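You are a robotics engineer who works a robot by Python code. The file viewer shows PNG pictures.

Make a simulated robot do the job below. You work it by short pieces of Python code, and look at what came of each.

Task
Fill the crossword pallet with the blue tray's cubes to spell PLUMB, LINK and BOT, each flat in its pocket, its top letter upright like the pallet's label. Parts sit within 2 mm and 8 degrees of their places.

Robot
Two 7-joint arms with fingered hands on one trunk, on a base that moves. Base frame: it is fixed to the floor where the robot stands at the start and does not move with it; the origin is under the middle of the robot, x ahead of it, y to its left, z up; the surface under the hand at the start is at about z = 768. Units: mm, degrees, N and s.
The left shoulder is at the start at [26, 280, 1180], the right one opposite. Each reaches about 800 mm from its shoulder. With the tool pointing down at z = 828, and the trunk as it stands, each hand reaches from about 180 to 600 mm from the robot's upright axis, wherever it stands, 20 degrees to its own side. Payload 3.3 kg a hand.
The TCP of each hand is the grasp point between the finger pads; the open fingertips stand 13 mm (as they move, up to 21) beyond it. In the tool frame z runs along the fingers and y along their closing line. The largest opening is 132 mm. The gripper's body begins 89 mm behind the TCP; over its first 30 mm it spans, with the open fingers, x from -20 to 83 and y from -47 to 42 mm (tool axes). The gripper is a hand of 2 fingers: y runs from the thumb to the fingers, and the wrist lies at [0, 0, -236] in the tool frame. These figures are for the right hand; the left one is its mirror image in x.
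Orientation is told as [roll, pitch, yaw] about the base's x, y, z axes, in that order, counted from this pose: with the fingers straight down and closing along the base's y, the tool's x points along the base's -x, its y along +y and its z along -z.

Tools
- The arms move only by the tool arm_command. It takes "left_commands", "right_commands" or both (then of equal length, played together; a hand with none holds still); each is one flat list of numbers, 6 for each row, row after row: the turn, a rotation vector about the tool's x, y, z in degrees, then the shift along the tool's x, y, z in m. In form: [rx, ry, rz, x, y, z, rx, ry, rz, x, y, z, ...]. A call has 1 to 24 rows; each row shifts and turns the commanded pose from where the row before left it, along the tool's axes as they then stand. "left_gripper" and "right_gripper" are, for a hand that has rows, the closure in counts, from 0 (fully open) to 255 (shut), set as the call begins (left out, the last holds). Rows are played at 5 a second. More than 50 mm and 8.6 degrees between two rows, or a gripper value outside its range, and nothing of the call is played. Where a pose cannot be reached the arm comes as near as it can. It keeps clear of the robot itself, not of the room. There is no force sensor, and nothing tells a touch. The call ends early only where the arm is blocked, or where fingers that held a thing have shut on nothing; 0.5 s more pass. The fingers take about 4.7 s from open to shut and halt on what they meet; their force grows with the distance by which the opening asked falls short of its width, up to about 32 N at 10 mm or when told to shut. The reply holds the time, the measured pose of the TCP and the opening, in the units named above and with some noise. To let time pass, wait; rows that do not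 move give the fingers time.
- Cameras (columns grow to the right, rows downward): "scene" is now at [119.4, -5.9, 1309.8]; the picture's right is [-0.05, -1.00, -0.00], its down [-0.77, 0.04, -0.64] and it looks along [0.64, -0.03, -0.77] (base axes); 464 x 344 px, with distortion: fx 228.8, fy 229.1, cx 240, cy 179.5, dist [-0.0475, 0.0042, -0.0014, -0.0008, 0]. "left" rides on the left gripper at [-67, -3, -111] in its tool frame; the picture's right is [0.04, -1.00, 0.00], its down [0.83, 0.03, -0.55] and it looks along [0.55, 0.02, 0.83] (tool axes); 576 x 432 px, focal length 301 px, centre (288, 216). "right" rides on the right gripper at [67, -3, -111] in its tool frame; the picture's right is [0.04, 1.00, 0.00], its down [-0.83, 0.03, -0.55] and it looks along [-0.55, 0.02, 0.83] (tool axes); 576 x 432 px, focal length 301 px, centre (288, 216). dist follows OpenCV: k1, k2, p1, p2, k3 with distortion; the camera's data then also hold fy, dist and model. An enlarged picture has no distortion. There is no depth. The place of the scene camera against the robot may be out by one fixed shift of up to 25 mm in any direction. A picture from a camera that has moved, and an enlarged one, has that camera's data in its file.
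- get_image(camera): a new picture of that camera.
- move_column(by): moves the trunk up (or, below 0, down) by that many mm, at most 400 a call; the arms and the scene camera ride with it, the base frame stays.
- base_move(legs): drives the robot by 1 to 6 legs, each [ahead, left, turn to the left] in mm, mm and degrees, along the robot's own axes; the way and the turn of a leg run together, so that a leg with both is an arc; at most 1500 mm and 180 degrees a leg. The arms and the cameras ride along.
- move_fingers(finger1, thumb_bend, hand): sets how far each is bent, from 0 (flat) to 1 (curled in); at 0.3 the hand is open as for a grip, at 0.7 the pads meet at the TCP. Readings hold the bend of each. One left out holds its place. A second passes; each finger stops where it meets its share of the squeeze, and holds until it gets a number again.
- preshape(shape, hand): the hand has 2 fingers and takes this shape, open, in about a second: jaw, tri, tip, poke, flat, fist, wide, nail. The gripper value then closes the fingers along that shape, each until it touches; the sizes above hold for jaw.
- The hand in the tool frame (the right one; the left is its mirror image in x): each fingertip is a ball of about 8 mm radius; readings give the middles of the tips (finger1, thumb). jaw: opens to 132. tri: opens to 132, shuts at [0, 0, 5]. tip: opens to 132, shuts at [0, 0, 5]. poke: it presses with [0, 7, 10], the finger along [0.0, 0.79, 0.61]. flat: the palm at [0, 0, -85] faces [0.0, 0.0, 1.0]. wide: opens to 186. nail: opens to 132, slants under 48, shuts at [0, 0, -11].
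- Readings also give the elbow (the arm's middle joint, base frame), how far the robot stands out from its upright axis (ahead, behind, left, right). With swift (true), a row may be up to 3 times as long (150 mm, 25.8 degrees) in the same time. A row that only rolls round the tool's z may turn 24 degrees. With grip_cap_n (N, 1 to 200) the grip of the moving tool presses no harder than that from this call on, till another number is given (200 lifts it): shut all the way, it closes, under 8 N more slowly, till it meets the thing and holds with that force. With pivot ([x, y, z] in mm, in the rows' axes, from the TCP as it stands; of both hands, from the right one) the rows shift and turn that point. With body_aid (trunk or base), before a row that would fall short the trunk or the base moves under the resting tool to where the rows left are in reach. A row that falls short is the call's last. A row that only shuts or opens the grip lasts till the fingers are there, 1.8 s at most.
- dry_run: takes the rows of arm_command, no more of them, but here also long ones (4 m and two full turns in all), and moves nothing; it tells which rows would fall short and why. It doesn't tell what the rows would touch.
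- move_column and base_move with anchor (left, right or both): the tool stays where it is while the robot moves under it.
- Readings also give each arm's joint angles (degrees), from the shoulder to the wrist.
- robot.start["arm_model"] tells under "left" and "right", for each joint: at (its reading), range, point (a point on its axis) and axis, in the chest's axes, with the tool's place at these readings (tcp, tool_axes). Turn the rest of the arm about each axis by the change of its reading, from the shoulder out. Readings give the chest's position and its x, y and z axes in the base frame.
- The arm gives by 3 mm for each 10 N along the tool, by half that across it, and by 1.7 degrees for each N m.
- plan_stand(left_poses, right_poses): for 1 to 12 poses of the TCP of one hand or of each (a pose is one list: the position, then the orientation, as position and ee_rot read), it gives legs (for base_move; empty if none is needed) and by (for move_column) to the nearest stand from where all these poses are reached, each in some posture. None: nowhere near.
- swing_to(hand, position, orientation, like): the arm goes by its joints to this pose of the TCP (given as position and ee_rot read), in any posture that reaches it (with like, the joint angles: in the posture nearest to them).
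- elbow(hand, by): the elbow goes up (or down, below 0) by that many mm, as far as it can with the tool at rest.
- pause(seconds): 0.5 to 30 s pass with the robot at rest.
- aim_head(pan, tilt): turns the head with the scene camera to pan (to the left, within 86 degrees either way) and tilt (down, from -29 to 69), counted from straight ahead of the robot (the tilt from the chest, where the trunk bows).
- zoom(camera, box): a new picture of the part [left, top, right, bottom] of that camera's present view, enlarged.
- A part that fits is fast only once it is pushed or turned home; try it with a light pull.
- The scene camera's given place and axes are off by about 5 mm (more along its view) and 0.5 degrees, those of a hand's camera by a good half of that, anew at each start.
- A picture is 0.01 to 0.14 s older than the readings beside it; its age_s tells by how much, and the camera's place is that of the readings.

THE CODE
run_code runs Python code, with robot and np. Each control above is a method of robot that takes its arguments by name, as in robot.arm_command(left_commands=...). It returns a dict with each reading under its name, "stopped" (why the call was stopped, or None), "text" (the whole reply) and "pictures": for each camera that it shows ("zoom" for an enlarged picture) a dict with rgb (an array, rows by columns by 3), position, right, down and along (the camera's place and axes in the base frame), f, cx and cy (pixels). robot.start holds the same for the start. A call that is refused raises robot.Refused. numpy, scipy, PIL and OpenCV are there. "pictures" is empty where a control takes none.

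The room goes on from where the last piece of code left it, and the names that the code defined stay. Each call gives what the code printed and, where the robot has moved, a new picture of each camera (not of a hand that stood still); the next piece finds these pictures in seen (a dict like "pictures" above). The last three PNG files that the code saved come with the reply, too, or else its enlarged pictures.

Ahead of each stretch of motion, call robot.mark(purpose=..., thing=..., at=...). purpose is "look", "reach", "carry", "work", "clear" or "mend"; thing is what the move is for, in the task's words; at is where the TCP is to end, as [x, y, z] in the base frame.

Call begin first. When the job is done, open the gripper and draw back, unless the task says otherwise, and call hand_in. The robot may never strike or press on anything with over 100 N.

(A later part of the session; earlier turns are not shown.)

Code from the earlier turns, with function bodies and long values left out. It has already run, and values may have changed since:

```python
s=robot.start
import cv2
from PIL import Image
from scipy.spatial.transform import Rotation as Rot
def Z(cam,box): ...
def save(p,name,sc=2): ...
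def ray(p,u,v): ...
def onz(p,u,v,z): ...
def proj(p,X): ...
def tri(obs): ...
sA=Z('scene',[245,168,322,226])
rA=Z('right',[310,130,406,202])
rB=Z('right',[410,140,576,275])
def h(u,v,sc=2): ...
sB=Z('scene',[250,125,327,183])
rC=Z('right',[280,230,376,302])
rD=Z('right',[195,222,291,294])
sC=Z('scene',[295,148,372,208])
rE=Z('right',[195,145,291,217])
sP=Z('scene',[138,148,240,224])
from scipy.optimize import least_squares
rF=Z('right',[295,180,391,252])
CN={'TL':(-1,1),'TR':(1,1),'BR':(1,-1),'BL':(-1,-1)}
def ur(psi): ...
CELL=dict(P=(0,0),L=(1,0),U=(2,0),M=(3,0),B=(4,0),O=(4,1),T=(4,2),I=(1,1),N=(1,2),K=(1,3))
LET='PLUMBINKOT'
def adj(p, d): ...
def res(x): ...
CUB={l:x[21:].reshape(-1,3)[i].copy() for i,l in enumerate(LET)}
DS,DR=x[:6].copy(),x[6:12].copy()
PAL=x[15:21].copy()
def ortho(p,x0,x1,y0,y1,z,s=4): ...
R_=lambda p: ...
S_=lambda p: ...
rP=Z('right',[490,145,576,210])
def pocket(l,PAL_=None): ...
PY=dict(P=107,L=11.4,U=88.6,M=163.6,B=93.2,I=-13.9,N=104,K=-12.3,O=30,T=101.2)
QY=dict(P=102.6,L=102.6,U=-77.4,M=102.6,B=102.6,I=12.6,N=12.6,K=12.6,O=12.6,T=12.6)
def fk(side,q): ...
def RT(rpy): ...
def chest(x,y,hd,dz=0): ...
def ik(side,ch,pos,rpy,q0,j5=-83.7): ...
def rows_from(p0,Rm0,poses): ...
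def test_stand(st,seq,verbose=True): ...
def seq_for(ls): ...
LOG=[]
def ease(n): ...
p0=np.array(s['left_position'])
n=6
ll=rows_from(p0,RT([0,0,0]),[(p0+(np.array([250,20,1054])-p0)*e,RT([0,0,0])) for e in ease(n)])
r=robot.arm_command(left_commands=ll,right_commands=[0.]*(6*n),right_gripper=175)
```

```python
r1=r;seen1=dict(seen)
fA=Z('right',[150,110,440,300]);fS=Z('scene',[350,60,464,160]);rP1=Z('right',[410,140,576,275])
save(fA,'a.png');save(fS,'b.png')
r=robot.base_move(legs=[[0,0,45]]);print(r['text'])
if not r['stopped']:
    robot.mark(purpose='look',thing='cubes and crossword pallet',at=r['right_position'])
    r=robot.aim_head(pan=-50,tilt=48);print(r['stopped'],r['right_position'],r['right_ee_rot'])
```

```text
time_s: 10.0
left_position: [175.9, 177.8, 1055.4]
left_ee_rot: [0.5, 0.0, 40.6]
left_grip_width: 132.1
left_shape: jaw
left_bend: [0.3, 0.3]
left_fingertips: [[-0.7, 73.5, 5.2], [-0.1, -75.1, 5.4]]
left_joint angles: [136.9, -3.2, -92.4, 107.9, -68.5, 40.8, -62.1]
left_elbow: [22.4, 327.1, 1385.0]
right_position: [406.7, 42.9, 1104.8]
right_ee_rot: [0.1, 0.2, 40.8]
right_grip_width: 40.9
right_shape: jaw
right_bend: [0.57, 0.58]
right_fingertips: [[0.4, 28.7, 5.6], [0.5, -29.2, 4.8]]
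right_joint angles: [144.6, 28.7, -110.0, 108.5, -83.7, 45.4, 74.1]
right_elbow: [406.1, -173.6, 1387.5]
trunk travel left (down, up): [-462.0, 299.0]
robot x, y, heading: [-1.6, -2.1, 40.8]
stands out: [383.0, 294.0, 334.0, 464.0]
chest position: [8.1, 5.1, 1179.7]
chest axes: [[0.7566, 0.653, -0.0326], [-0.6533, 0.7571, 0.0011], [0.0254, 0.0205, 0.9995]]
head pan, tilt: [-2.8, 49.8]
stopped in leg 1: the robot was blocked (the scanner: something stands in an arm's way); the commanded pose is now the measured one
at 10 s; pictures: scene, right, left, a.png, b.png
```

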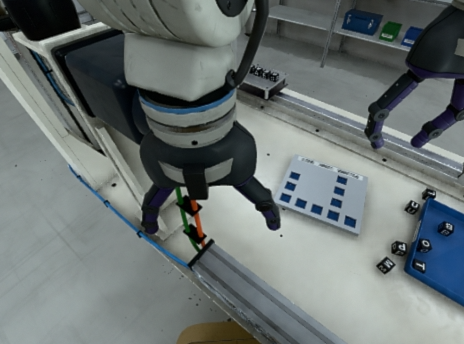

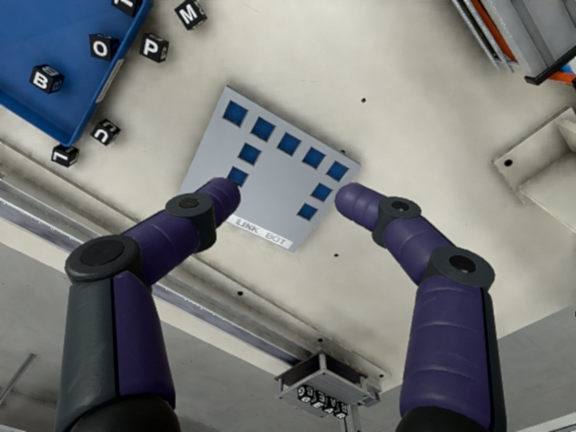

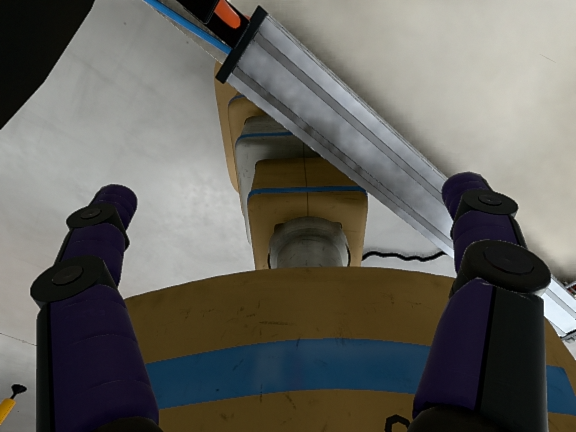

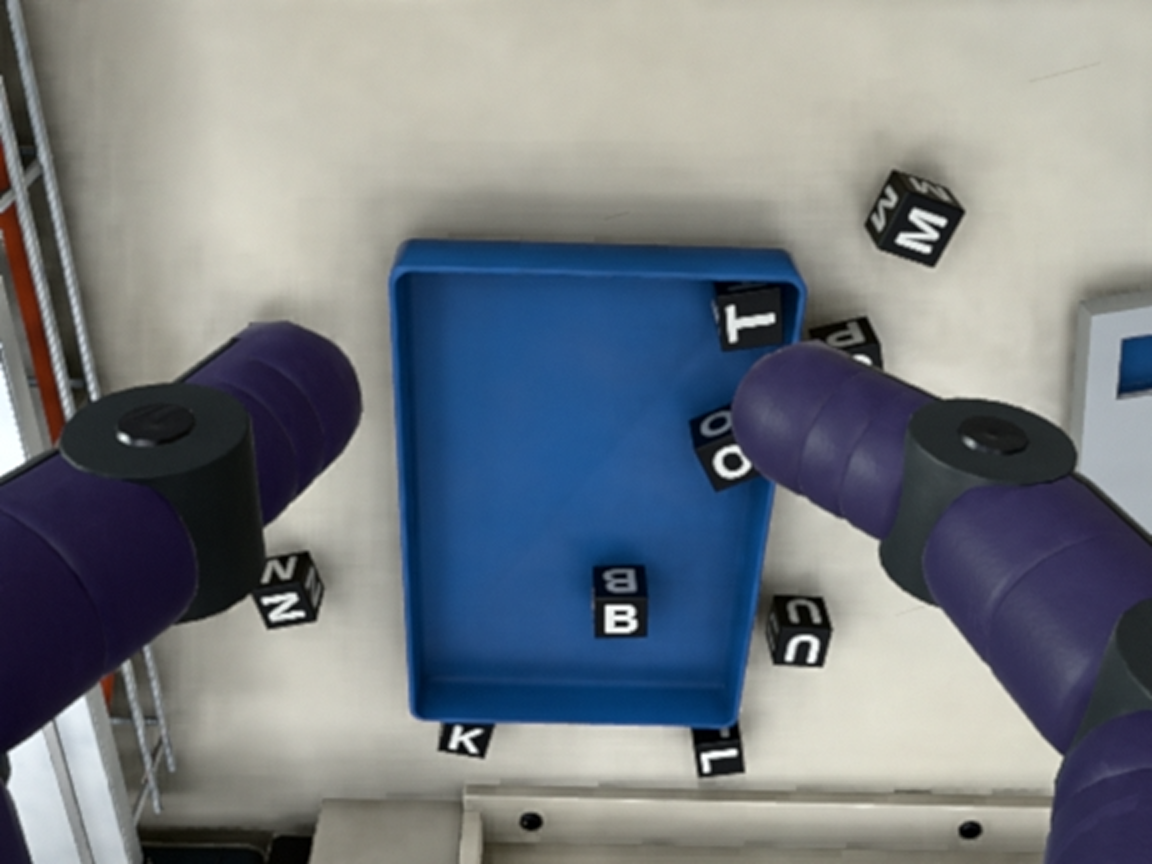

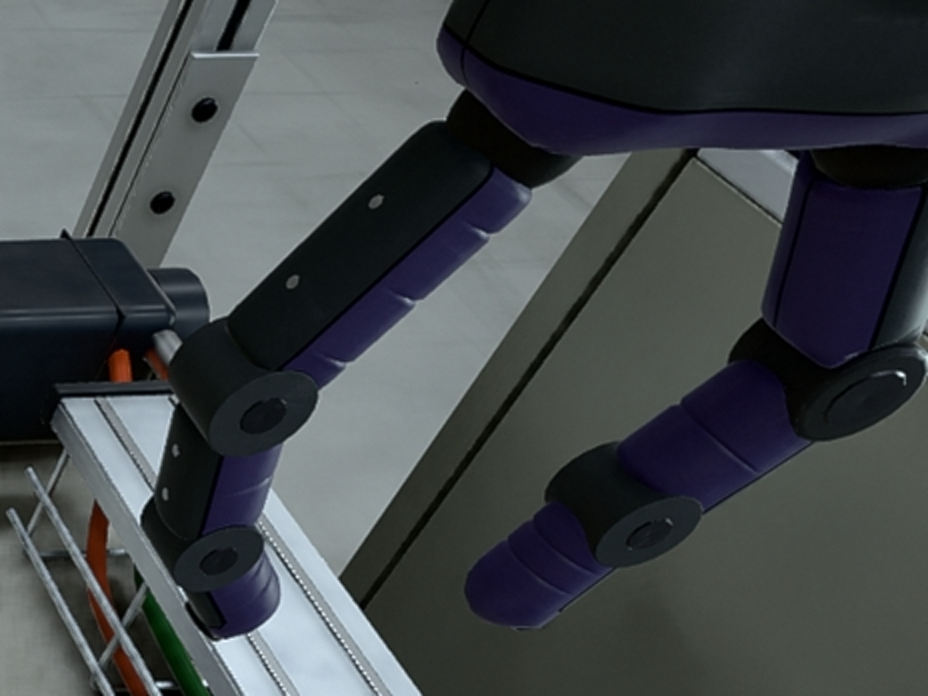

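```python
r2=r;seen2=dict(seen)
sM=Z('scene',[0,0,230,172])
robot.mark(purpose='look',thing='cubes and crossword pallet',at=r['right_position'])
r=robot.aim_head(pan=-45,tilt=48);print(r['stopped'],r['right_position'],r['right_ee_rot'],r['robot x, y, heading'])
u,rr_=ur(PAL[2])
def f(x):
    R=[]
    for l,k,o,i_,b in [('B','BR',(1030,414),(1009,399),(969,376)),('B','BL',(763,453),(770,436),None),('O','BR',(916,729),(896,712),(859,688)),('O','BL',(663,764),(671,747),None),('M','BR',(634,475),(615,459),(580,436)),('M','BL',(373,514),(381,495),None)]:
        i,j=CN[k];d=i*rr_+j*u;X=pocket(l)+d*PAL[4]/2;q=R_(rP);e0=proj(q,X)[0]-h(*o)
        R+=list(proj(q,X-d*x[0]-[0,0,x[1]])[0]-h(*i_)-e0)
        if b:R+=list(proj(q,X-d*x[0]-[0,0,x[2]])[0]-h(*b)-e0)
    return R
so=least_squares(f,[2,2,10]);print('chamfer w,d, depth',so.x,np.std(so.fun))
def totool(p,rd):
    Rm=RT(rd['right_ee_rot']);q=dict(p);q['position']=Rm.T@(p['position']-rd['right_position'])
    for k in('right','down','along'):q[k]=Rm.T@p[k]
    return q
t=totool(fA,r1);print(t['position'],t['right'],t['along'])
for nm,q,xx in [('tipL',(290,395),0),('tipR',(803,412),0),('jL',(156,424),11),('jR',(992,436),11)]:
    o,d=ray(t,*h(*q));print(nm,o+d*(xx-o[0])/d[0])
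t=totool(seen1['right'],r1)
for q in [(463,263),(101,252)]:
    o,d=ray(t,*q);print(o+d*(12-o[0])/d[0])
rP2=Z('right',[195,85,375,225]);rQ2=Z('right',[0,0,230,175])
save(sM,'a.png');save(rP2,'b.png');save(rQ2,'c.png')
```

```text
None [406.8, 42.8, 1104.8] [0.1, 0.2, 40.7] [-1.6, -2.2, 40.8]
chamfer w,d, depth [1.5  1.63 8.03] 0.5123856744453404
[  65.99   -3.61 -110.69] [ 0.04  1.   -0.  ] [-0.55  0.02  0.83]
tipL [  0.   -29.15   3.16]
tipR [ 0.   27.26  3.3 ]
jL [ 11.   -35.44 -21.63]
jR [ 11.    38.7  -18.84]
[ 12.    46.27 -49.56]
[ 12.   -50.95 -49.48]
at 12 s; pictures: scene, a.png, b.png, c.png
```

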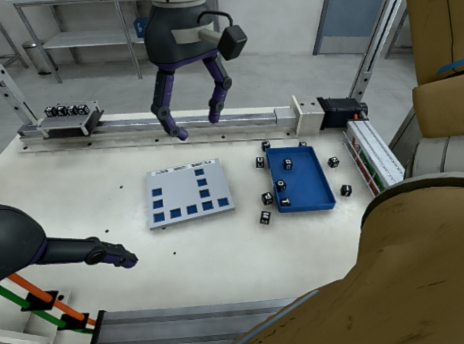

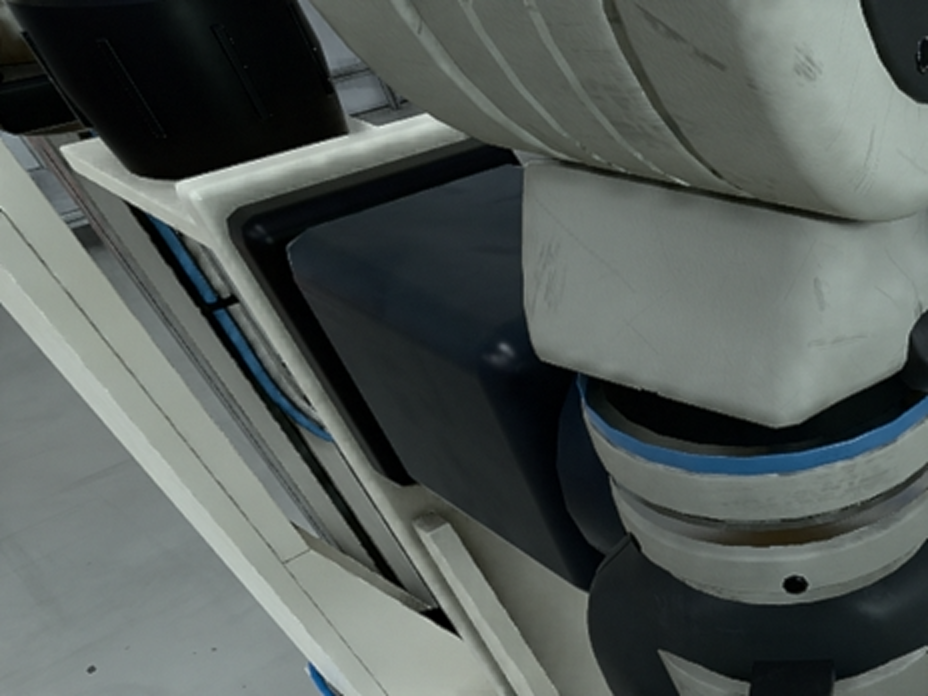

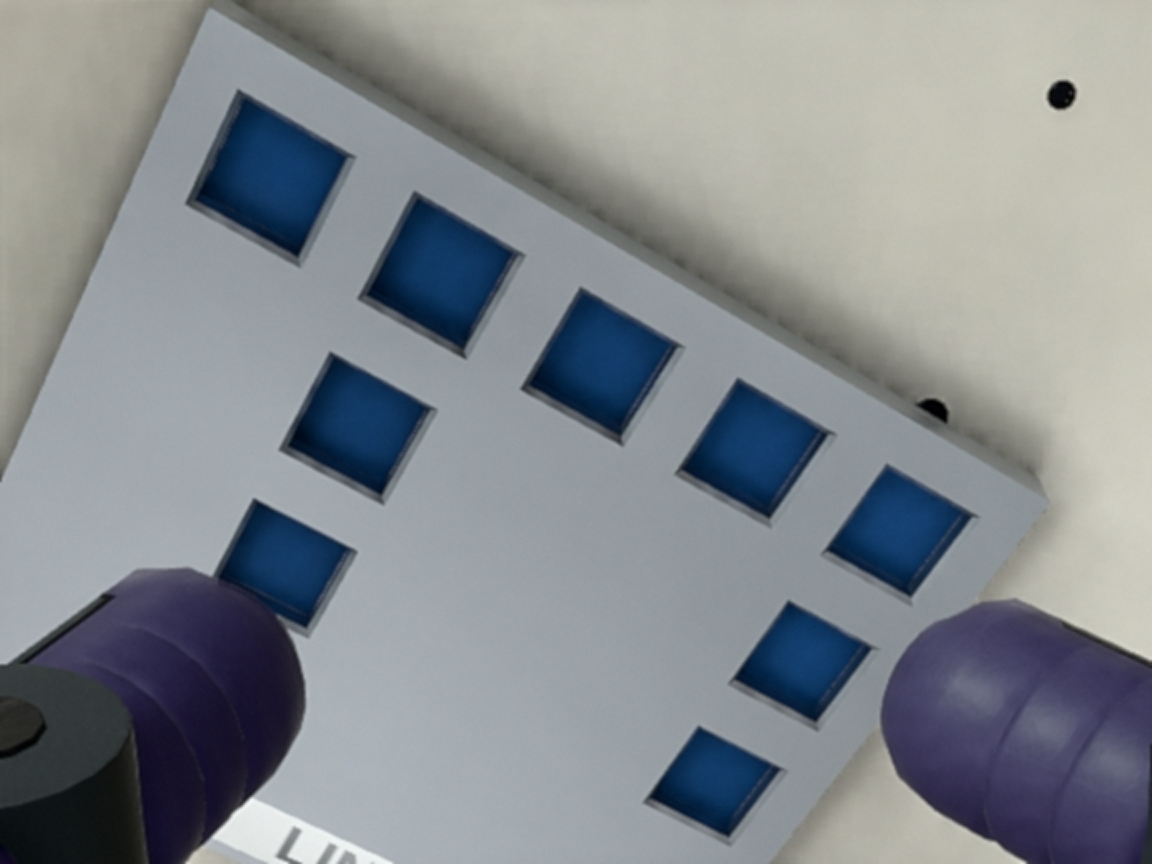

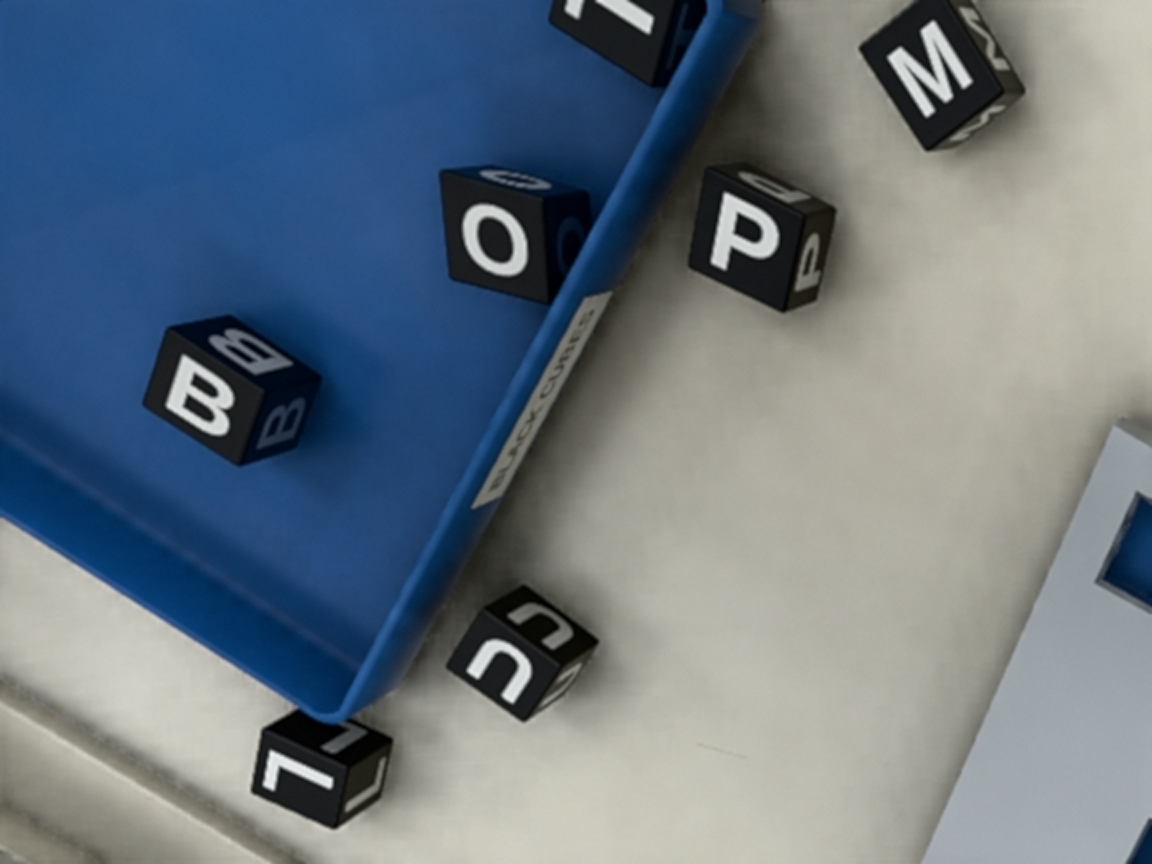

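```python
from scipy.ndimage import map_coordinates, gaussian_filter1d
from scipy.spatial import ConvexHull
def rays(p,uv):
    uv=np.atleast_2d(uv);d=np.outer((uv[:,0]-p['cx'])/p['f'],p['right'])+np.outer((uv[:,1]-p['cy'])/p['f'],p['down'])+p['along']
    return d/np.linalg.norm(d,axis=1)[:,None]
def RO(psi):
    u,r=ur(psi);return np.c_[r,u,[0,0,1]]
SG=np.array([[i,j,k] for i in(-1,1) for j in(-1,1) for k in(-1,1)],float)
def profile(img,a,b,nrm,w):
    ts=np.linspace(0,1,max(3,int(np.linalg.norm(b-a))));ss=np.arange(-w,w+.01,.25)
    P=a[None,None]+ts[:,None,None]*(b-a)[None,None]+ss[None,:,None]*nrm[None,None]
    if P[...,0].min()<0 or P[...,1].min()<0 or P[...,0].max()>img.shape[1]-1 or P[...,1].max()>img.shape[0]-1:return None,None
    return ss,np.stack([map_coordinates(img[...,c].astype(float),[P[...,1],P[...,0]],order=1).mean(0) for c in range(3)],1)
CA,CR=24.5,0.8
def cube_edges(p,c,Rm,win,k=5,thr=25):
    V=c+(SG*(CA/2-CR*.3))@Rm.T;uv=proj(p,V);hv=ConvexHull(uv).vertices;sc=p['f']/((c-p['position'])@p['along']);out=[]
    for i,j in zip(hv,np.roll(hv,-1)):
        a,b=uv[i],uv[j];t=(b-a)/np.linalg.norm(b-a);n=np.array([t[1],-t[0]])
        if n@(a-uv.mean(0))<0:n=-n
        e=np.linspace(.12,.88,k+1)
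        for m in range(k):
            A,B=a+(b-a)*e[m],a+(b-a)*e[m+1];ss,pr=profile(p['rgb'],A,B,n,win*sc+4)
            if ss is None:continue
            L=pr.max(1);g=gaussian_filter1d(L,3,order=1);cand=[q for q in range(12,len(ss)-12) if g[q]>=g[q-1] and g[q]>g[q+1] and L[q+10]-L[q-10]>thr and L[q-12]<85]
            if not cand:continue
            q=max(cand,key=lambda q:g[q]*np.exp(-(ss[q]/(win*sc))**2))
            d=.5*(g[q-1]-g[q+1])/(g[q-1]-2*g[q]+g[q+1])
            out.append([i,j,*((A+B)/2+n*(ss[q]+.25*d))])
    return np.array(out)
def cube_res(p,c,Rm,E,a=None,r=None):
    a=CA if a is None else a;r=CR if r is None else r
    V=c+(SG*(a/2-r))@Rm.T;A=V[E[:,0].astype(int)];B=V[E[:,1].astype(int)];d=rays(p,E[:,2:4])
    n=np.cross(B-A,d);n/=np.linalg.norm(n,axis=1)[:,None];n*=np.sign(np.sum(n*(A-c),1))[:,None]
    return np.sum(n*(p['position']-A),1)-r
PITCH=44.;PW=26.;CHF=1.5
def pal_seg(l,sd,outer,pitch=None,pw=None):
    pitch=pitch or PITCH;pw=pw or PW
    c=np.array([CELL[l][0],-CELL[l][1],0.])*pitch;n=np.array([(1,0,0),(0,1,0),(-1,0,0),(0,-1,0)][sd],float);t=np.array([-n[1],n[0],0])
    m=c+n*(pw/2+CHF*outer)-[0,0,CHF*(1-outer)];return m,t,n
def pal_edges(p,pal,win,ls=LET):
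    Rm=RO(pal[3]);o=np.array(pal[:3]);out=[]
    for l in ls:
        for sd in range(4):
            m,t,n=pal_seg(l,sd,0);v=Rm.T@(p['position']-o)-m;outer=int(v@n>v[2]);m,t,n=pal_seg(l,sd,outer)
            M=o+Rm@m;dep=(M-p['position'])@p['along']
            if dep<30:continue
            for s0,s1 in((-10,-4),(-3,3),(4,10)):
                A,B,C=proj(p,[M+Rm@t*s0,M+Rm@t*s1,M+Rm@t*s0+Rm@n]);tt=(B-A)/np.linalg.norm(B-A);nn=np.array([tt[1],-tt[0]]);sc=nn@(C-A)
                if sc<0:nn=-nn;sc=-sc
                ss,pr=profile(p['rgb'],A,B,nn,win*sc+4)
                if ss is None:continue
                L=pr[:,0];sat=(pr[:,2]-pr[:,0])/(pr[:,2]+pr[:,0]+1);g=gaussian_filter1d(L,2.5,order=1)
                cand=[q for q in range(12,len(ss)-12) if g[q]>=g[q-1] and g[q]>g[q+1] and L[q+8]-L[q-8]>22 and sat[q-12]>.27 and sat[q+10]<.22 and pr[q-12,1]>pr[q-12,0]+5]
                if not cand:continue
                q=cand[0];d=.5*(g[q-1]-g[q+1])/(g[q-1]-2*g[q]+g[q+1])
                out.append([*CELL[l],*n[:2],outer,*((A+B)/2+nn*(ss[q]+.25*d))])
    return np.array(out)
def pal_res(p,pal,E,pitch=None,pw=None):
    pitch=pitch or PITCH;pw=pw or PW;Rm=RO(pal[3]);z=np.zeros(len(E))
    n0=np.c_[E[:,2:4],z];m=np.c_[E[:,0],-E[:,1],z]*pitch+n0*(pw/2+CHF*E[:,4:5]);m[:,2]=-CHF*(1-E[:,4])
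    t=np.c_[-E[:,3],E[:,2],z]@Rm.T;A=m@Rm.T+pal[:3];d=rays(p,E[:,5:7])
    n=np.cross(t,d);n/=np.linalg.norm(n,axis=1)[:,None];n*=np.sign(np.sum(n*(n0@Rm.T),1))[:,None]
    return np.sum(n*(p['position']-A),1)
def fit_pal(p,pal,ls=LET,wins=(5,2,1),zs=3):
    x=np.array(pal,float);z0=x[2]
    for w in wins:
        E=pal_edges(p,x,w,ls)
        x=least_squares(lambda x:np.r_[pal_res(p,x,E),(x[2]-z0)*.15/zs],x,loss='cauchy',f_scale=w/5).x
    return x,E,np.median(np.abs(pal_res(p,x,E)))
def fit_cube(p,cb,wins=(4,1.5,.8),zs=.05):
    x=np.array(cb,float);z0=x[2]
    for w in wins:
        E=cube_edges(p,x[:3],RO(x[3]),w)
        x=least_squares(lambda x:np.r_[cube_res(p,x[:3],RO(x[3]),E),(x[2]-z0)*.15/zs],x,loss='cauchy',f_scale=w/5).x
    return x,E,np.median(np.abs(cube_res(p,x[:3],RO(x[3]),E)))
def draw(p,Es,name,sc=2):
    im=cv2.resize(p['rgb'],None,fx=sc,fy=sc,interpolation=cv2.INTER_CUBIC)
    for E in Es:
        for u,v in E[:,-2:]:cv2.circle(im,(int(round((u+.5)*sc-.5)),int(round((v+.5)*sc-.5))),2,(255,0,0),-1)
    Image.fromarray(im).save(name)
PL=np.array([PAL[0],PAL[1],PAL[5],PAL[2]])
CB={l:np.array([*CUB[l][:2],784 if l in 'BOT' else 780,CUB[l][2]]) for l in LET}
OBS=[]
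for vw,p,ls in [('r0',rA,'MPT'),('r0',rC,'BUL'),('r0',rD,'NK'),('r0',rE,'I'),('r0',rF,'O'),('s0',sA,'MPOT'),('s0',sB,'LUBK'),('s0',sC,'NI'),('r2',rQ2,'MPOBUL')]:
    Es=[]
    for l in ls:
        x,E,e=fit_cube(R_(p) if vw[0]=='r' else S_(p),CB[l],wins=(6,3,1.5,.8) if vw=='r2' else (1.5,.8));print(vw,l,x,len(E),round(e,2));OBS.append((vw,p,l,E));Es.append(E)
draw(rQ2,Es,'a.png')
for vw,p in [('r0',rB),('r1',rP1),('s0',sP),('r2',rP2)]:
    x,E,e=fit_pal(R_(p) if vw[0]=='r' else S_(p),PL);print(vw,x,len(E),round(e,2));OBS.append((vw,p,'pal',E))
draw(rP2,[E],'b.png')
```

```text
r0 M [ 437.26  -89.59  780.01 -105.76] 30 0.08
r0 P [ 499.66 -103.99  780.   -163.66] 29 0.08
r0 T [ 474.94 -148.11  784.    -78.97] 13 0.05
r0 B [ 627.94 -188.85  784.   -176.25] 30 0.1
r0 U [ 646.3  -101.56  780.     -2.36] 26 0.07
r0 L [ 723.17 -131.93  780.    101.08] 21 0.05
r0 N [ 630.49 -344.51  780.01  -74.68] 30 0.07
r0 K [ 713.32 -260.48  780.    167.66] 13 0.02
r0 I [ 511.95 -342.54  780.    166.7 ] 28 0.1
r0 O [ 540.28 -148.85  784.   -151.25] 27 0.13
s0 M [ 437.25  -89.48  780.   -107.43] 30 0.11
s0 P [ 499.54 -103.97  780.   -160.94] 30 0.08
s0 O [ 540.18 -148.9   784.   -151.53] 26 0.11
s0 T [ 475.26 -149.48  784.    -78.5 ] 17 0.03
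s0 L [ 722.84 -132.07  780.    102.42] 21 0.05
s0 U [ 646.05 -101.85  780.     -1.8 ] 30 0.12
s0 B [ 627.99 -189.08  784.   -175.15] 27 0.09
s0 K [ 713.19 -260.64  780.    168.37] 14 0.04
s0 N [ 630.42 -344.28  780.01  -76.38] 30 0.12
s0 I [ 512.   -342.28  780.01  167.09] 30 0.11
r2 M [ 436.87  -88.56  780.   -106.67] 16 0.05
r2 P [ 499.01 -102.85  780.   -162.9 ] 17 0.07
r2 O [ 539.7  -147.53  784.   -151.6 ] 19 0.04
r2 B [ 627.15 -187.52  784.   -176.41] 25 0.05
r2 U [ 645.22 -100.38  780.     -1.74] 25 0.04
r2 L [ 721.6  -130.44  780.    101.37] 24 0.05
r0 [492.54  18.62 786.26 192.61] 80 0.11
r1 [492.66  19.25 786.29 192.77] 114 0.15
s0 [492.91  20.95 785.5  192.69] 120 0.2
r2 [492.2   21.69 785.04 192.65] 107 0.3
at 12 s; pictures: a.png, b.png
```

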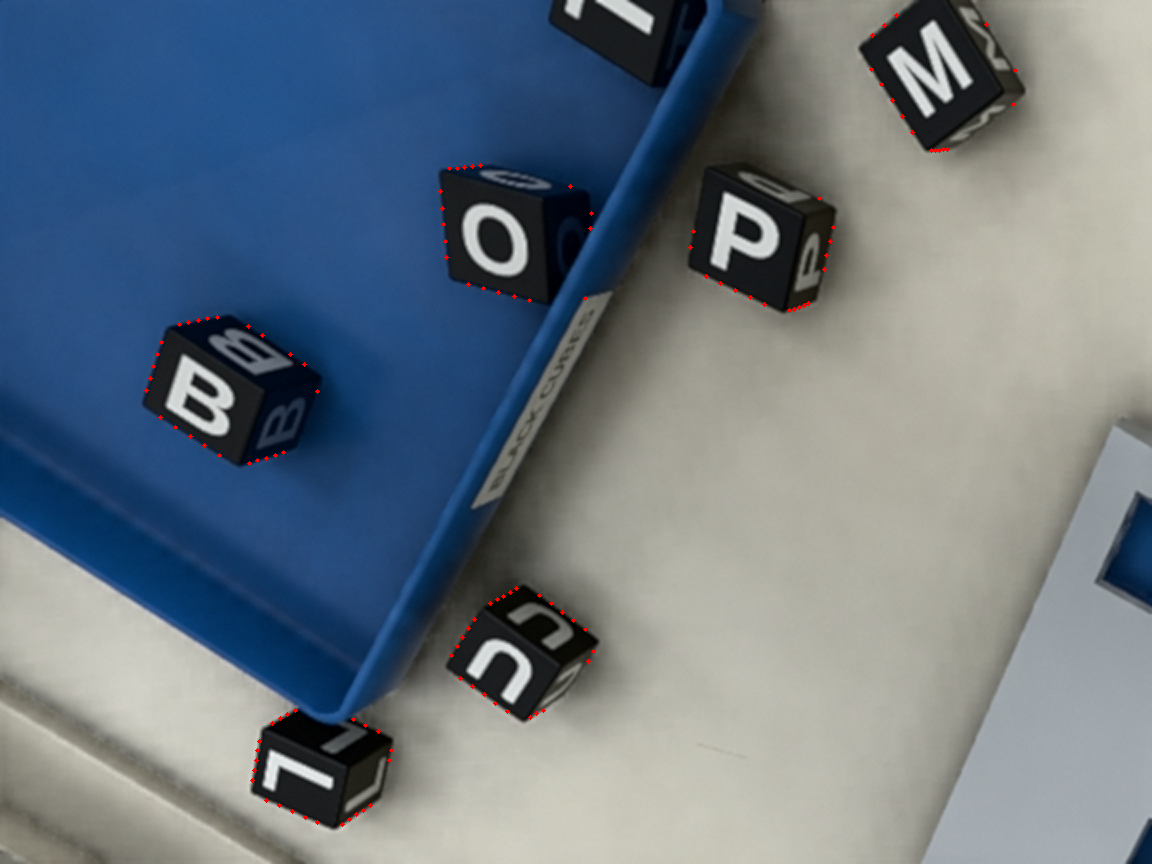

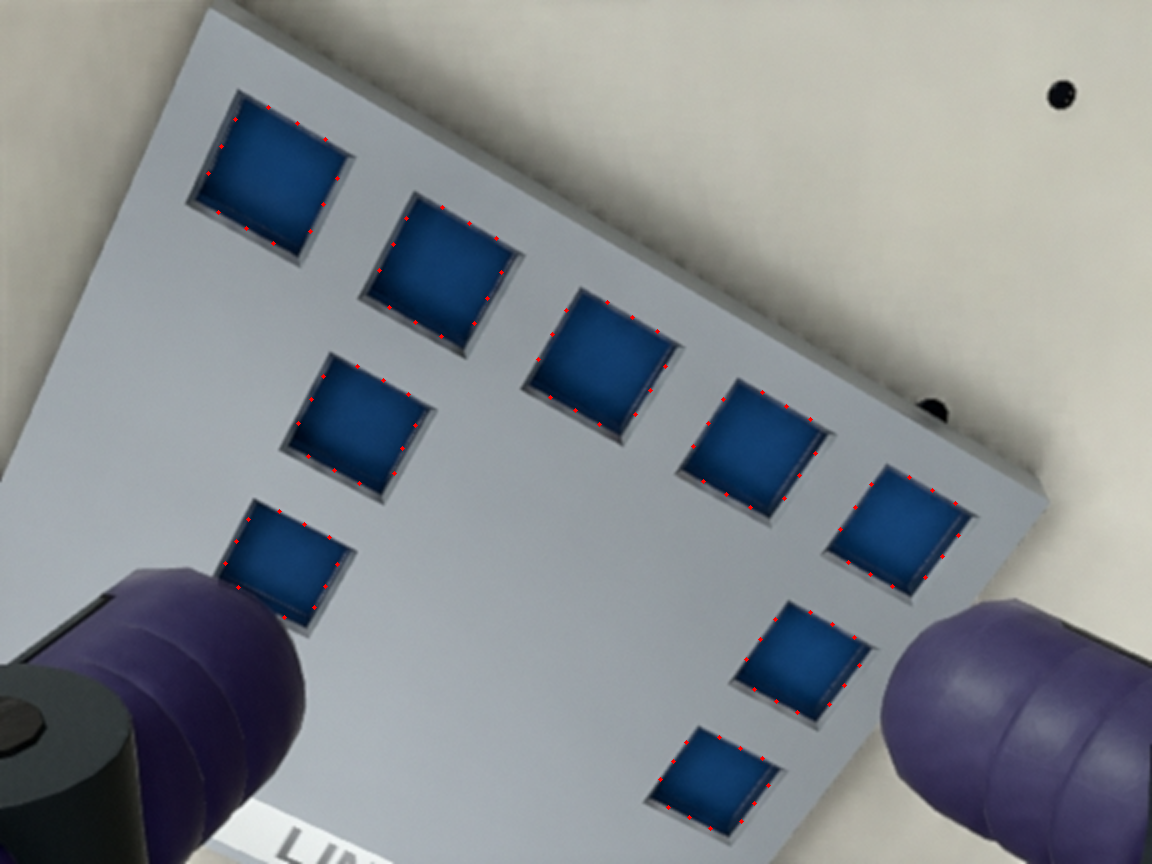

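```python
ZT,ZF=768.,772.
VN={}
def bundle(free_size=True):
    global DS,DR,PL,ZT,ZF,CA,CR,PW,PITCH
    views=sorted({o[0] for o in OBS if o[0][0]=='r'})
    x0=np.r_[DS,DR,PL,ZT,ZF,CA,CR,PW,PITCH,np.ravel([CB[l][[0,1,3]] for l in LET]),np.ravel([VN.get(v,np.zeros(6)) for v in views])]
    def res(x):
        R=[];cs=x[22:52].reshape(-1,3);vn=x[52:].reshape(-1,6)
        for vw,p,l,E in OBS:
            q=adj(p,x[:6]) if vw[0]=='s' else adj(p,x[6:12]+vn[views.index(vw)])
            if l=='pal':e=pal_res(q,x[12:16],E,x[21],x[20])/.3;w=.6
            else:
                c=cs[LET.index(l)];e=cube_res(q,np.array([c[0],c[1],(x[17] if l in 'BOT' else x[16])+x[18]/2]),RO(c[2]),E,x[18],x[19])/.2;w=1
            R.append(w*np.sign(e)*np.sqrt(np.log1p(e*e)))
        R+=[x[:6]/[15,15,15,.5,.5,.5],x[6:12]/[2,2,3,.3,.3,.3],[(x[16]-768)/2],(vn/[.4,.4,.4,.08,.08,.08]).ravel(),[(x[19]-.8)/.5]]
        return np.concatenate(R)
    so=least_squares(res,x0,x_scale='jac',max_nfev=25);x=so.x;sd=np.sqrt(np.diag(np.linalg.pinv(so.jac.T@so.jac)))
    DS,DR,PL=x[:6],x[6:12],x[12:16];ZT,ZF,CA,CR,PW,PITCH=x[16:22]
    for i,l in enumerate(LET):
        c=x[22+3*i:25+3*i];CB[l]=np.array([c[0],c[1],(ZF if l in 'BOT' else ZT)+CA/2,c[2]])
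    for i,v in enumerate(views):VN[v]=x[52+6*i:58+6*i]
    print('DR',DR,sd[6:12]);print('PL',PL,sd[12:16]);print('ZT,ZF,CA,CR,PW,PITCH',x[16:22],sd[16:22]);print({v:VN[v].round(2).tolist() for v in views})
import time;t0=time.time();bundle();print(time.time()-t0)
for l in LET:print(l,CB[l])
def dry(seq,rd):
    ps=[(np.array(p[:3],float),RT([0,0,p[3]]) if len(p)==4 else RT(p[3:])) for p in seq]
    return robot.dry_run(right_commands=rows_from(rd['right_position'],RT(rd['right_ee_rot']),ps))['text'].split('\n')[0][:200]
for ls in ('PL','U','MBO','IN','N','KT'):print(ls,dry(seq_for(ls),r))
def ik7(ch,pos,rpy,q0,j5): return ik('right',ch,pos,rpy,q0,j5)
ch=(np.array(r['chest position']),np.array(r['chest axes']).T)
for j5 in(-80,-65,-50,-35):
  print(j5)
  for nm,p in [(l,[*CB[l][:2],z]) for l,z in [('P',860),('M',840),('M',790),('I',840),('L',790)]]+[('T p',[*pocket('T')[:2],797]),('U p',[*pocket('U')[:2],797])]:
    q,e,el=ik('right',ch,p,[0,0,60],[20,50,-30,100,j5,-30,0],j5);print('  ',nm,q.round(0),round(e,1),el.round(0))
```

```text
DR [ 0.91 -0.49 -0.54 -0.18 -0.27 -0.06] [1.46 1.82 1.6  0.07 0.13 0.18]
PL [491.69  20.5  783.81 192.7 ] [2.16 1.89 1.83 0.22]
ZT,ZF,CA,CR,PW,PITCH [768.22 772.38  24.64   0.87  26.56  43.93] [1.83 1.82 0.12 0.11 0.14 0.21]
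{'r0': [0.02, -0.02, -0.0, -0.02, 0.04, -0.06], 'r1': [0.03, -0.0, 0.1, -0.0, -0.01, 0.0], 'r2': [-0.01, 0.0, -0.1, 0.01, -0.04, 0.05]}
2.6484808921813965
P [ 497.07 -104.08  780.54 -162.79]
L [ 719.08 -131.93  780.54  101.6 ]
U [ 642.91 -101.72  780.54   -1.65]
M [ 434.98  -89.63  780.54 -106.8 ]
B [ 624.73 -188.68  784.7  -176.29]
I [ 509.67 -341.72  780.54  166.04]
N [ 627.63 -343.62  780.54  -75.55]
K [ 709.59 -259.91  780.54  168.13]
O [ 537.47 -148.62  784.7  -151.27]
T [ 472.58 -149.19  784.7   -78.37]
PL right hand would fall short: row 9, 10 (row 9: joint 3 at its end (1 is at the shoulder); short by 27.0 mm and 0.0 degrees; another posture of the arm reaches the last pose; with body_aid the robot lo
U every row is in reach
MBO every row is in reach
IN right hand would fall short: row 2, 3, 4, 5 (row 2: joint 3, 5 at its end (1 is at the shoulder); short by 137.0 mm and 28.0 degrees; another posture of the arm reaches the last pose; with body_aid th
N every row is in reach
KT right hand would fall short: row 11, 12, 13 (row 11: joint 3 at its end (1 is at the shoulder); short by 8.0 mm and 2.0 degrees; another posture of the arm reaches the last pose; with body_aid the rob
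-80
   P [ 105.   67. -110.  119.  -80.    0.   32.] 0.0 [ 475. -300. 1201.]
   M [  96.   63. -105.  132.  -80.   -6.   49.] 0.2 [ 483. -279. 1184.]
   M [ 76.  62. -93. 125. -80. -16.  43.] 0.0 [ 479. -280. 1135.]
   I [-93.  73.  85. 107. -80.  -2. -19.] 0.0 [ 346. -451. 1182.]
   L [ 71.  43. -42.  19. -80. -36. -55.] 23.0 [ 489. -192. 1123.]
   T p [ 78.   2. -56.  19. -80. -36. -12.] 28.4 [ 409.    4. 1128.]
   U p [ 84.  24. -96.  78. -80.  -5.  35.] 0.0 [ 472.  -89. 1141.]
-65
   P [ 125.   61. -140.  120.  -65.    4.   34.] 0.0 [ 472. -286. 1249.]
   M [ 115.   57. -133.  132.  -65.   -5.   50.] 0.0 [ 482. -263. 1233.]
   M [  98.   59. -123.  126.  -65.  -13.   44.] 0.0 [ 487. -261. 1183.]
   I [ 51. 108. -73. 110. -65.   4. -15.] 0.2 [ 355. -441. 1229.]
   L [  85.   34. -127.   18.  -65.   35.  -26.] 17.2 [ 480. -127. 1118.]
   T p [  87.  -10. -132.   15.  -65.   37.   17.] 26.5 [ 354.   48. 1121.]
   U p [  95.   22. -117.   83.  -65.    6.   42.] 0.0 [ 470.  -78. 1184.]
-50
   P [ 135.   51. -159.  121.  -50.    6.   37.] 0.0 [ 466. -261. 1290.]
   M [ 127.   49. -152.  133.  -50.   -4.   51.] 0.1 [ 476. -236. 1276.]
   M [ 112.   51. -145.  127.  -50.  -11.   47.] 0.0 [ 489. -232. 1226.]
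   I [ 24. 113. -60. 111. -50.   8. -11.] 0.0 [ 368. -420. 1269.]
   L [  81.   30. -150.   12.  -50.   57.   -9.] 1.6 [ 479. -135. 1109.]
   T p [  81.  -14. -160.    7.  -50.   61.   33.] 10.4 [ 364.   41. 1120.]
   U p [ 104.   17. -134.   86.  -50.   14.   51.] 0.0 [ 459.  -61. 1219.]
-35
   P [ 139.   41. -172.  122.  -35.    8.   40.] 0.0 [ 456. -227. 1323.]
   M [ 132.   38. -166.  133.  -35.   -3.   52.] 0.0 [ 464. -200. 1311.]
   M [ 119.   40. -161.  127.  -35.  -10.   49.] 0.0 [ 484. -193. 1261.]
   I [  5. 119. -53. 112. -35.  11.  -6.] 0.1 [ 385. -391. 1300.]
   L [  91.   35. -158.   32.  -35.   51.    7.] 0.0 [ 491. -157. 1150.]
   T p [  86.  -11. -164.   19.  -35.   60.   49.] 0.2 [ 374.   35. 1125.]
   U p [ 109.   11. -149.   89.  -35.   18.   59.] 0.0 [ 442.  -41. 1245.]
at 12 s; pictures: scene
```

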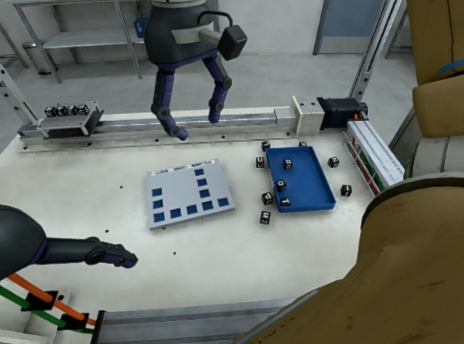

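```python
def trap(t,T,ta):
    t=np.clip(t,0,T);ta=min(ta,T/2);v=1/(T-ta)
    return np.where(t<ta,.5*v*t*t/ta,np.where(t>T-ta,1-.5*v*(T-t)**2/ta,v*(t-ta/2)))
def pose_R(w):  # w = x,y,z,roll,pitch,yaw
    return RT(w[3:6])
def meas(rd,yaw_near):
    w=np.r_[rd['right_position'],rd['right_ee_rot']];w[5]+=360*round((yaw_near-w[5])/360);return w
CMD=meas(r,40);RD=r
def plan(w0,legs):
    # legs: (target, mm per row, overlap in rows with the leg before)
    segs=[];t=0;w=np.array(w0,float)
    for tg,v,ov in legs:
        d=np.array(tg,float)-w;n=max(np.linalg.norm(d[:3])/v,np.linalg.norm(d[3:])/8.3);ta=min(2,max(n,1));T=max(n,1)+ta
        st=max(t-ov,0);segs.append((st,T,ta,d));t=max(t,st+T);w=w+d
    N=int(np.ceil(t-1e-6));ts=np.arange(1,N+1)*t/N
    return np.array(w0)+sum(np.outer(trap(ts-st,T,ta),d) for st,T,ta,d in segs)
def mkrows(w0,W): return rows_from(w0[:3],pose_R(w0),[(w[:3],pose_R(w)) for w in W])
def show(rd):
    m=meas(rd,CMD[5]);print('t',rd['time_s'],'meas',m,'err',m-CMD,'grip',rd['right_grip_width'],rd['right_fingertips'],'q',np.round(rd['right_joint angles']),'chest',rd['chest position'],'STOP' if rd['stopped'] else '',rd['stopped'] or '')
def go(legs,check=True,**kw):
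    global CMD,RD
    W=plan(CMD,legs);assert len(W)<=24,len(W)
    rows=mkrows(CMD,W)
    if check:
        tx=robot.dry_run(right_commands=rows)['text'].split('\n')[0]
        assert tx.startswith('every row'),tx
    RD=robot.arm_command(right_commands=rows,**kw);CMD=W[-1].copy();show(RD);LOG.append((CMD.copy(),meas(RD,CMD[5])))
    if RD['stopped']:
        CMD=meas(RD,CMD[5]);raise RuntimeError(RD['stopped'])
    return RD
def grip(g,n=1,**kw):
    global RD
    RD=robot.arm_command(right_commands=[0.]*6*n,right_gripper=int(g),**kw);show(RD);return RD
def mark(pu,th,at): robot.mark(purpose=pu,thing=th,at=[float(a) for a in at[:3]])
c=CB['P'];mark('reach','cube P',[c[0],c[1],790.5])
go([([c[0],c[1],880,0,0,107.2],38,0),([c[0],c[1],835,0,0,107.2],20,2.5)])
```

```text
t 14.4 meas [ 496.4 -103.   836.8   -0.1    0.2  107.2] err [-0.67  1.08  1.8  -0.1   0.2   0.  ] grip 41.2 [[0.4, 28.7, 5.6], [0.5, -29.2, 4.8]] q [ 112.   63. -128.  119.  -69.   -1.  -14.] chest [10.1, 3.4, 1181.7]
at 14 s; pictures: scene, right
```

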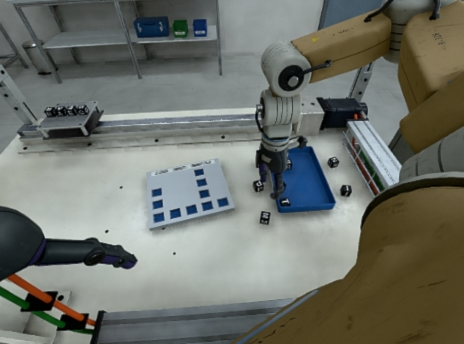

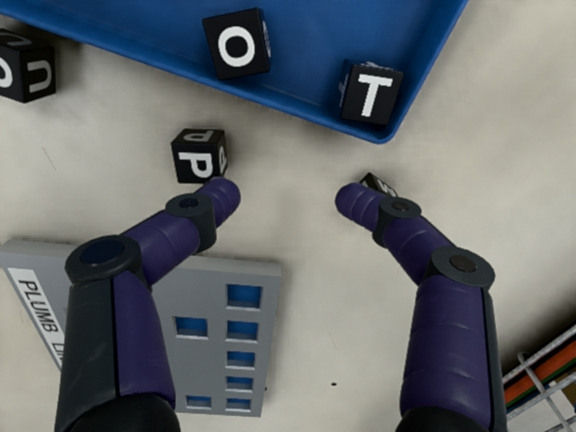

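```python
pic=robot.get_image(camera='right');print(pic['time_s'],pic['right_position'],pic['right_ee_rot']);p=pic['pictures']['right']
print(onz(R_(p),195,166,793))
Es=[]
for l in 'OTU':
    x,E,e=fit_cube(R_(p),CB[l],wins=(6,3,1.5,.8));print(l,x,x-CB[l],len(E),round(e,2));Es.append(E);OBS.append(('r3',p,l,E))
x,E,e=fit_pal(R_(p),PL,ls='PLUMBIO',zs=.05);print('pal',x,x-PL,len(E),e);Es.append(E)
g=onz(R_(p),195,166,793);xP,E,e=fit_cube(R_(p),[g[0],g[1],CB['P'][2],-163],wins=(6,3,1.5,.8));print(xP,len(E),e);Es.append(E)
draw(p,Es,'a.png')
zp=Z('right',[130,265,330,420]);x,E,e=fit_pal(R_(zp),x,ls='PLUMBIO',zs=.05,wins=(2,1));print('pal',x,x-PL,len(E),e);draw(zp,[E],'b.png');OBS.append(('r3',zp,'pal',E))
save(Z('scene',[225,130,365,235]),'c.png')
```

```text
Traceback (most recent call last):
  File "code18", line 2, in <module>
    pic=robot.get_image(camera='right');print(pic['time_s'],pic['right_position'],pic['right_ee_rot']);p=pic['pictures']['right']
                                              ~~~^^^^^^^^^^
KeyError: 'time_s'
at 14 s; pictures: none, as the robot has not moved
```

```python
p=pic['pictures']['right']
print(onz(R_(p),195,166,793))
Es=[]
for l in 'OTU':
    x,E,e=fit_cube(R_(p),CB[l],wins=(6,3,1.5,.8));print(l,x,x-CB[l],len(E),round(e,2));Es.append(E);OBS.append(('r3',p,l,E))
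x,E,e=fit_pal(R_(p),PL,ls='PLUMBIO',zs=.05);print('pal',x,x-PL,len(E),e);Es.append(E)
g=onz(R_(p),195,166,793);xP,E,e=fit_cube(R_(p),[g[0],g[1],CB['P'][2],-163],wins=(6,3,1.5,.8));print(xP,len(E),e);Es.append(E)
draw(p,Es,'a.png')
zp=Z('right',[130,265,330,420]);x,E,e=fit_pal(R_(zp),x,ls='PLUMBIO',zs=.05,wins=(2,1));print('pal',x,x-PL,len(E),e);draw(zp,[E],'b.png');OBS.append(('r3',zp,'pal',E))
save(Z('scene',[225,130,365,235]),'c.png');p3=p
```

```text
[544.72 -83.57 793.  ]
O [ 536.76 -147.89  784.7  -151.48] [-0.71  0.73 -0.01 -0.22] 25 0.1
T [ 467.37 -147.56  784.7   -79.  ] [-5.2   1.63  0.   -0.63] 12 0.05
U [ 642.05 -101.19  780.54   -1.91] [-0.85  0.53 -0.   -0.27] 11 0.02
pal [490.89  22.44 782.77 192.74] [-0.79  1.94 -1.04  0.04] 64 0.0980162088967873
[ 544.43  -84.68  780.53 -162.43] 23 0.08112574701224906
pal [490.73  22.5  782.78 192.66] [-0.96  2.   -1.03 -0.04] 66 0.06562829513279667
at 14 s; pictures: a.png, b.png, c.png
```

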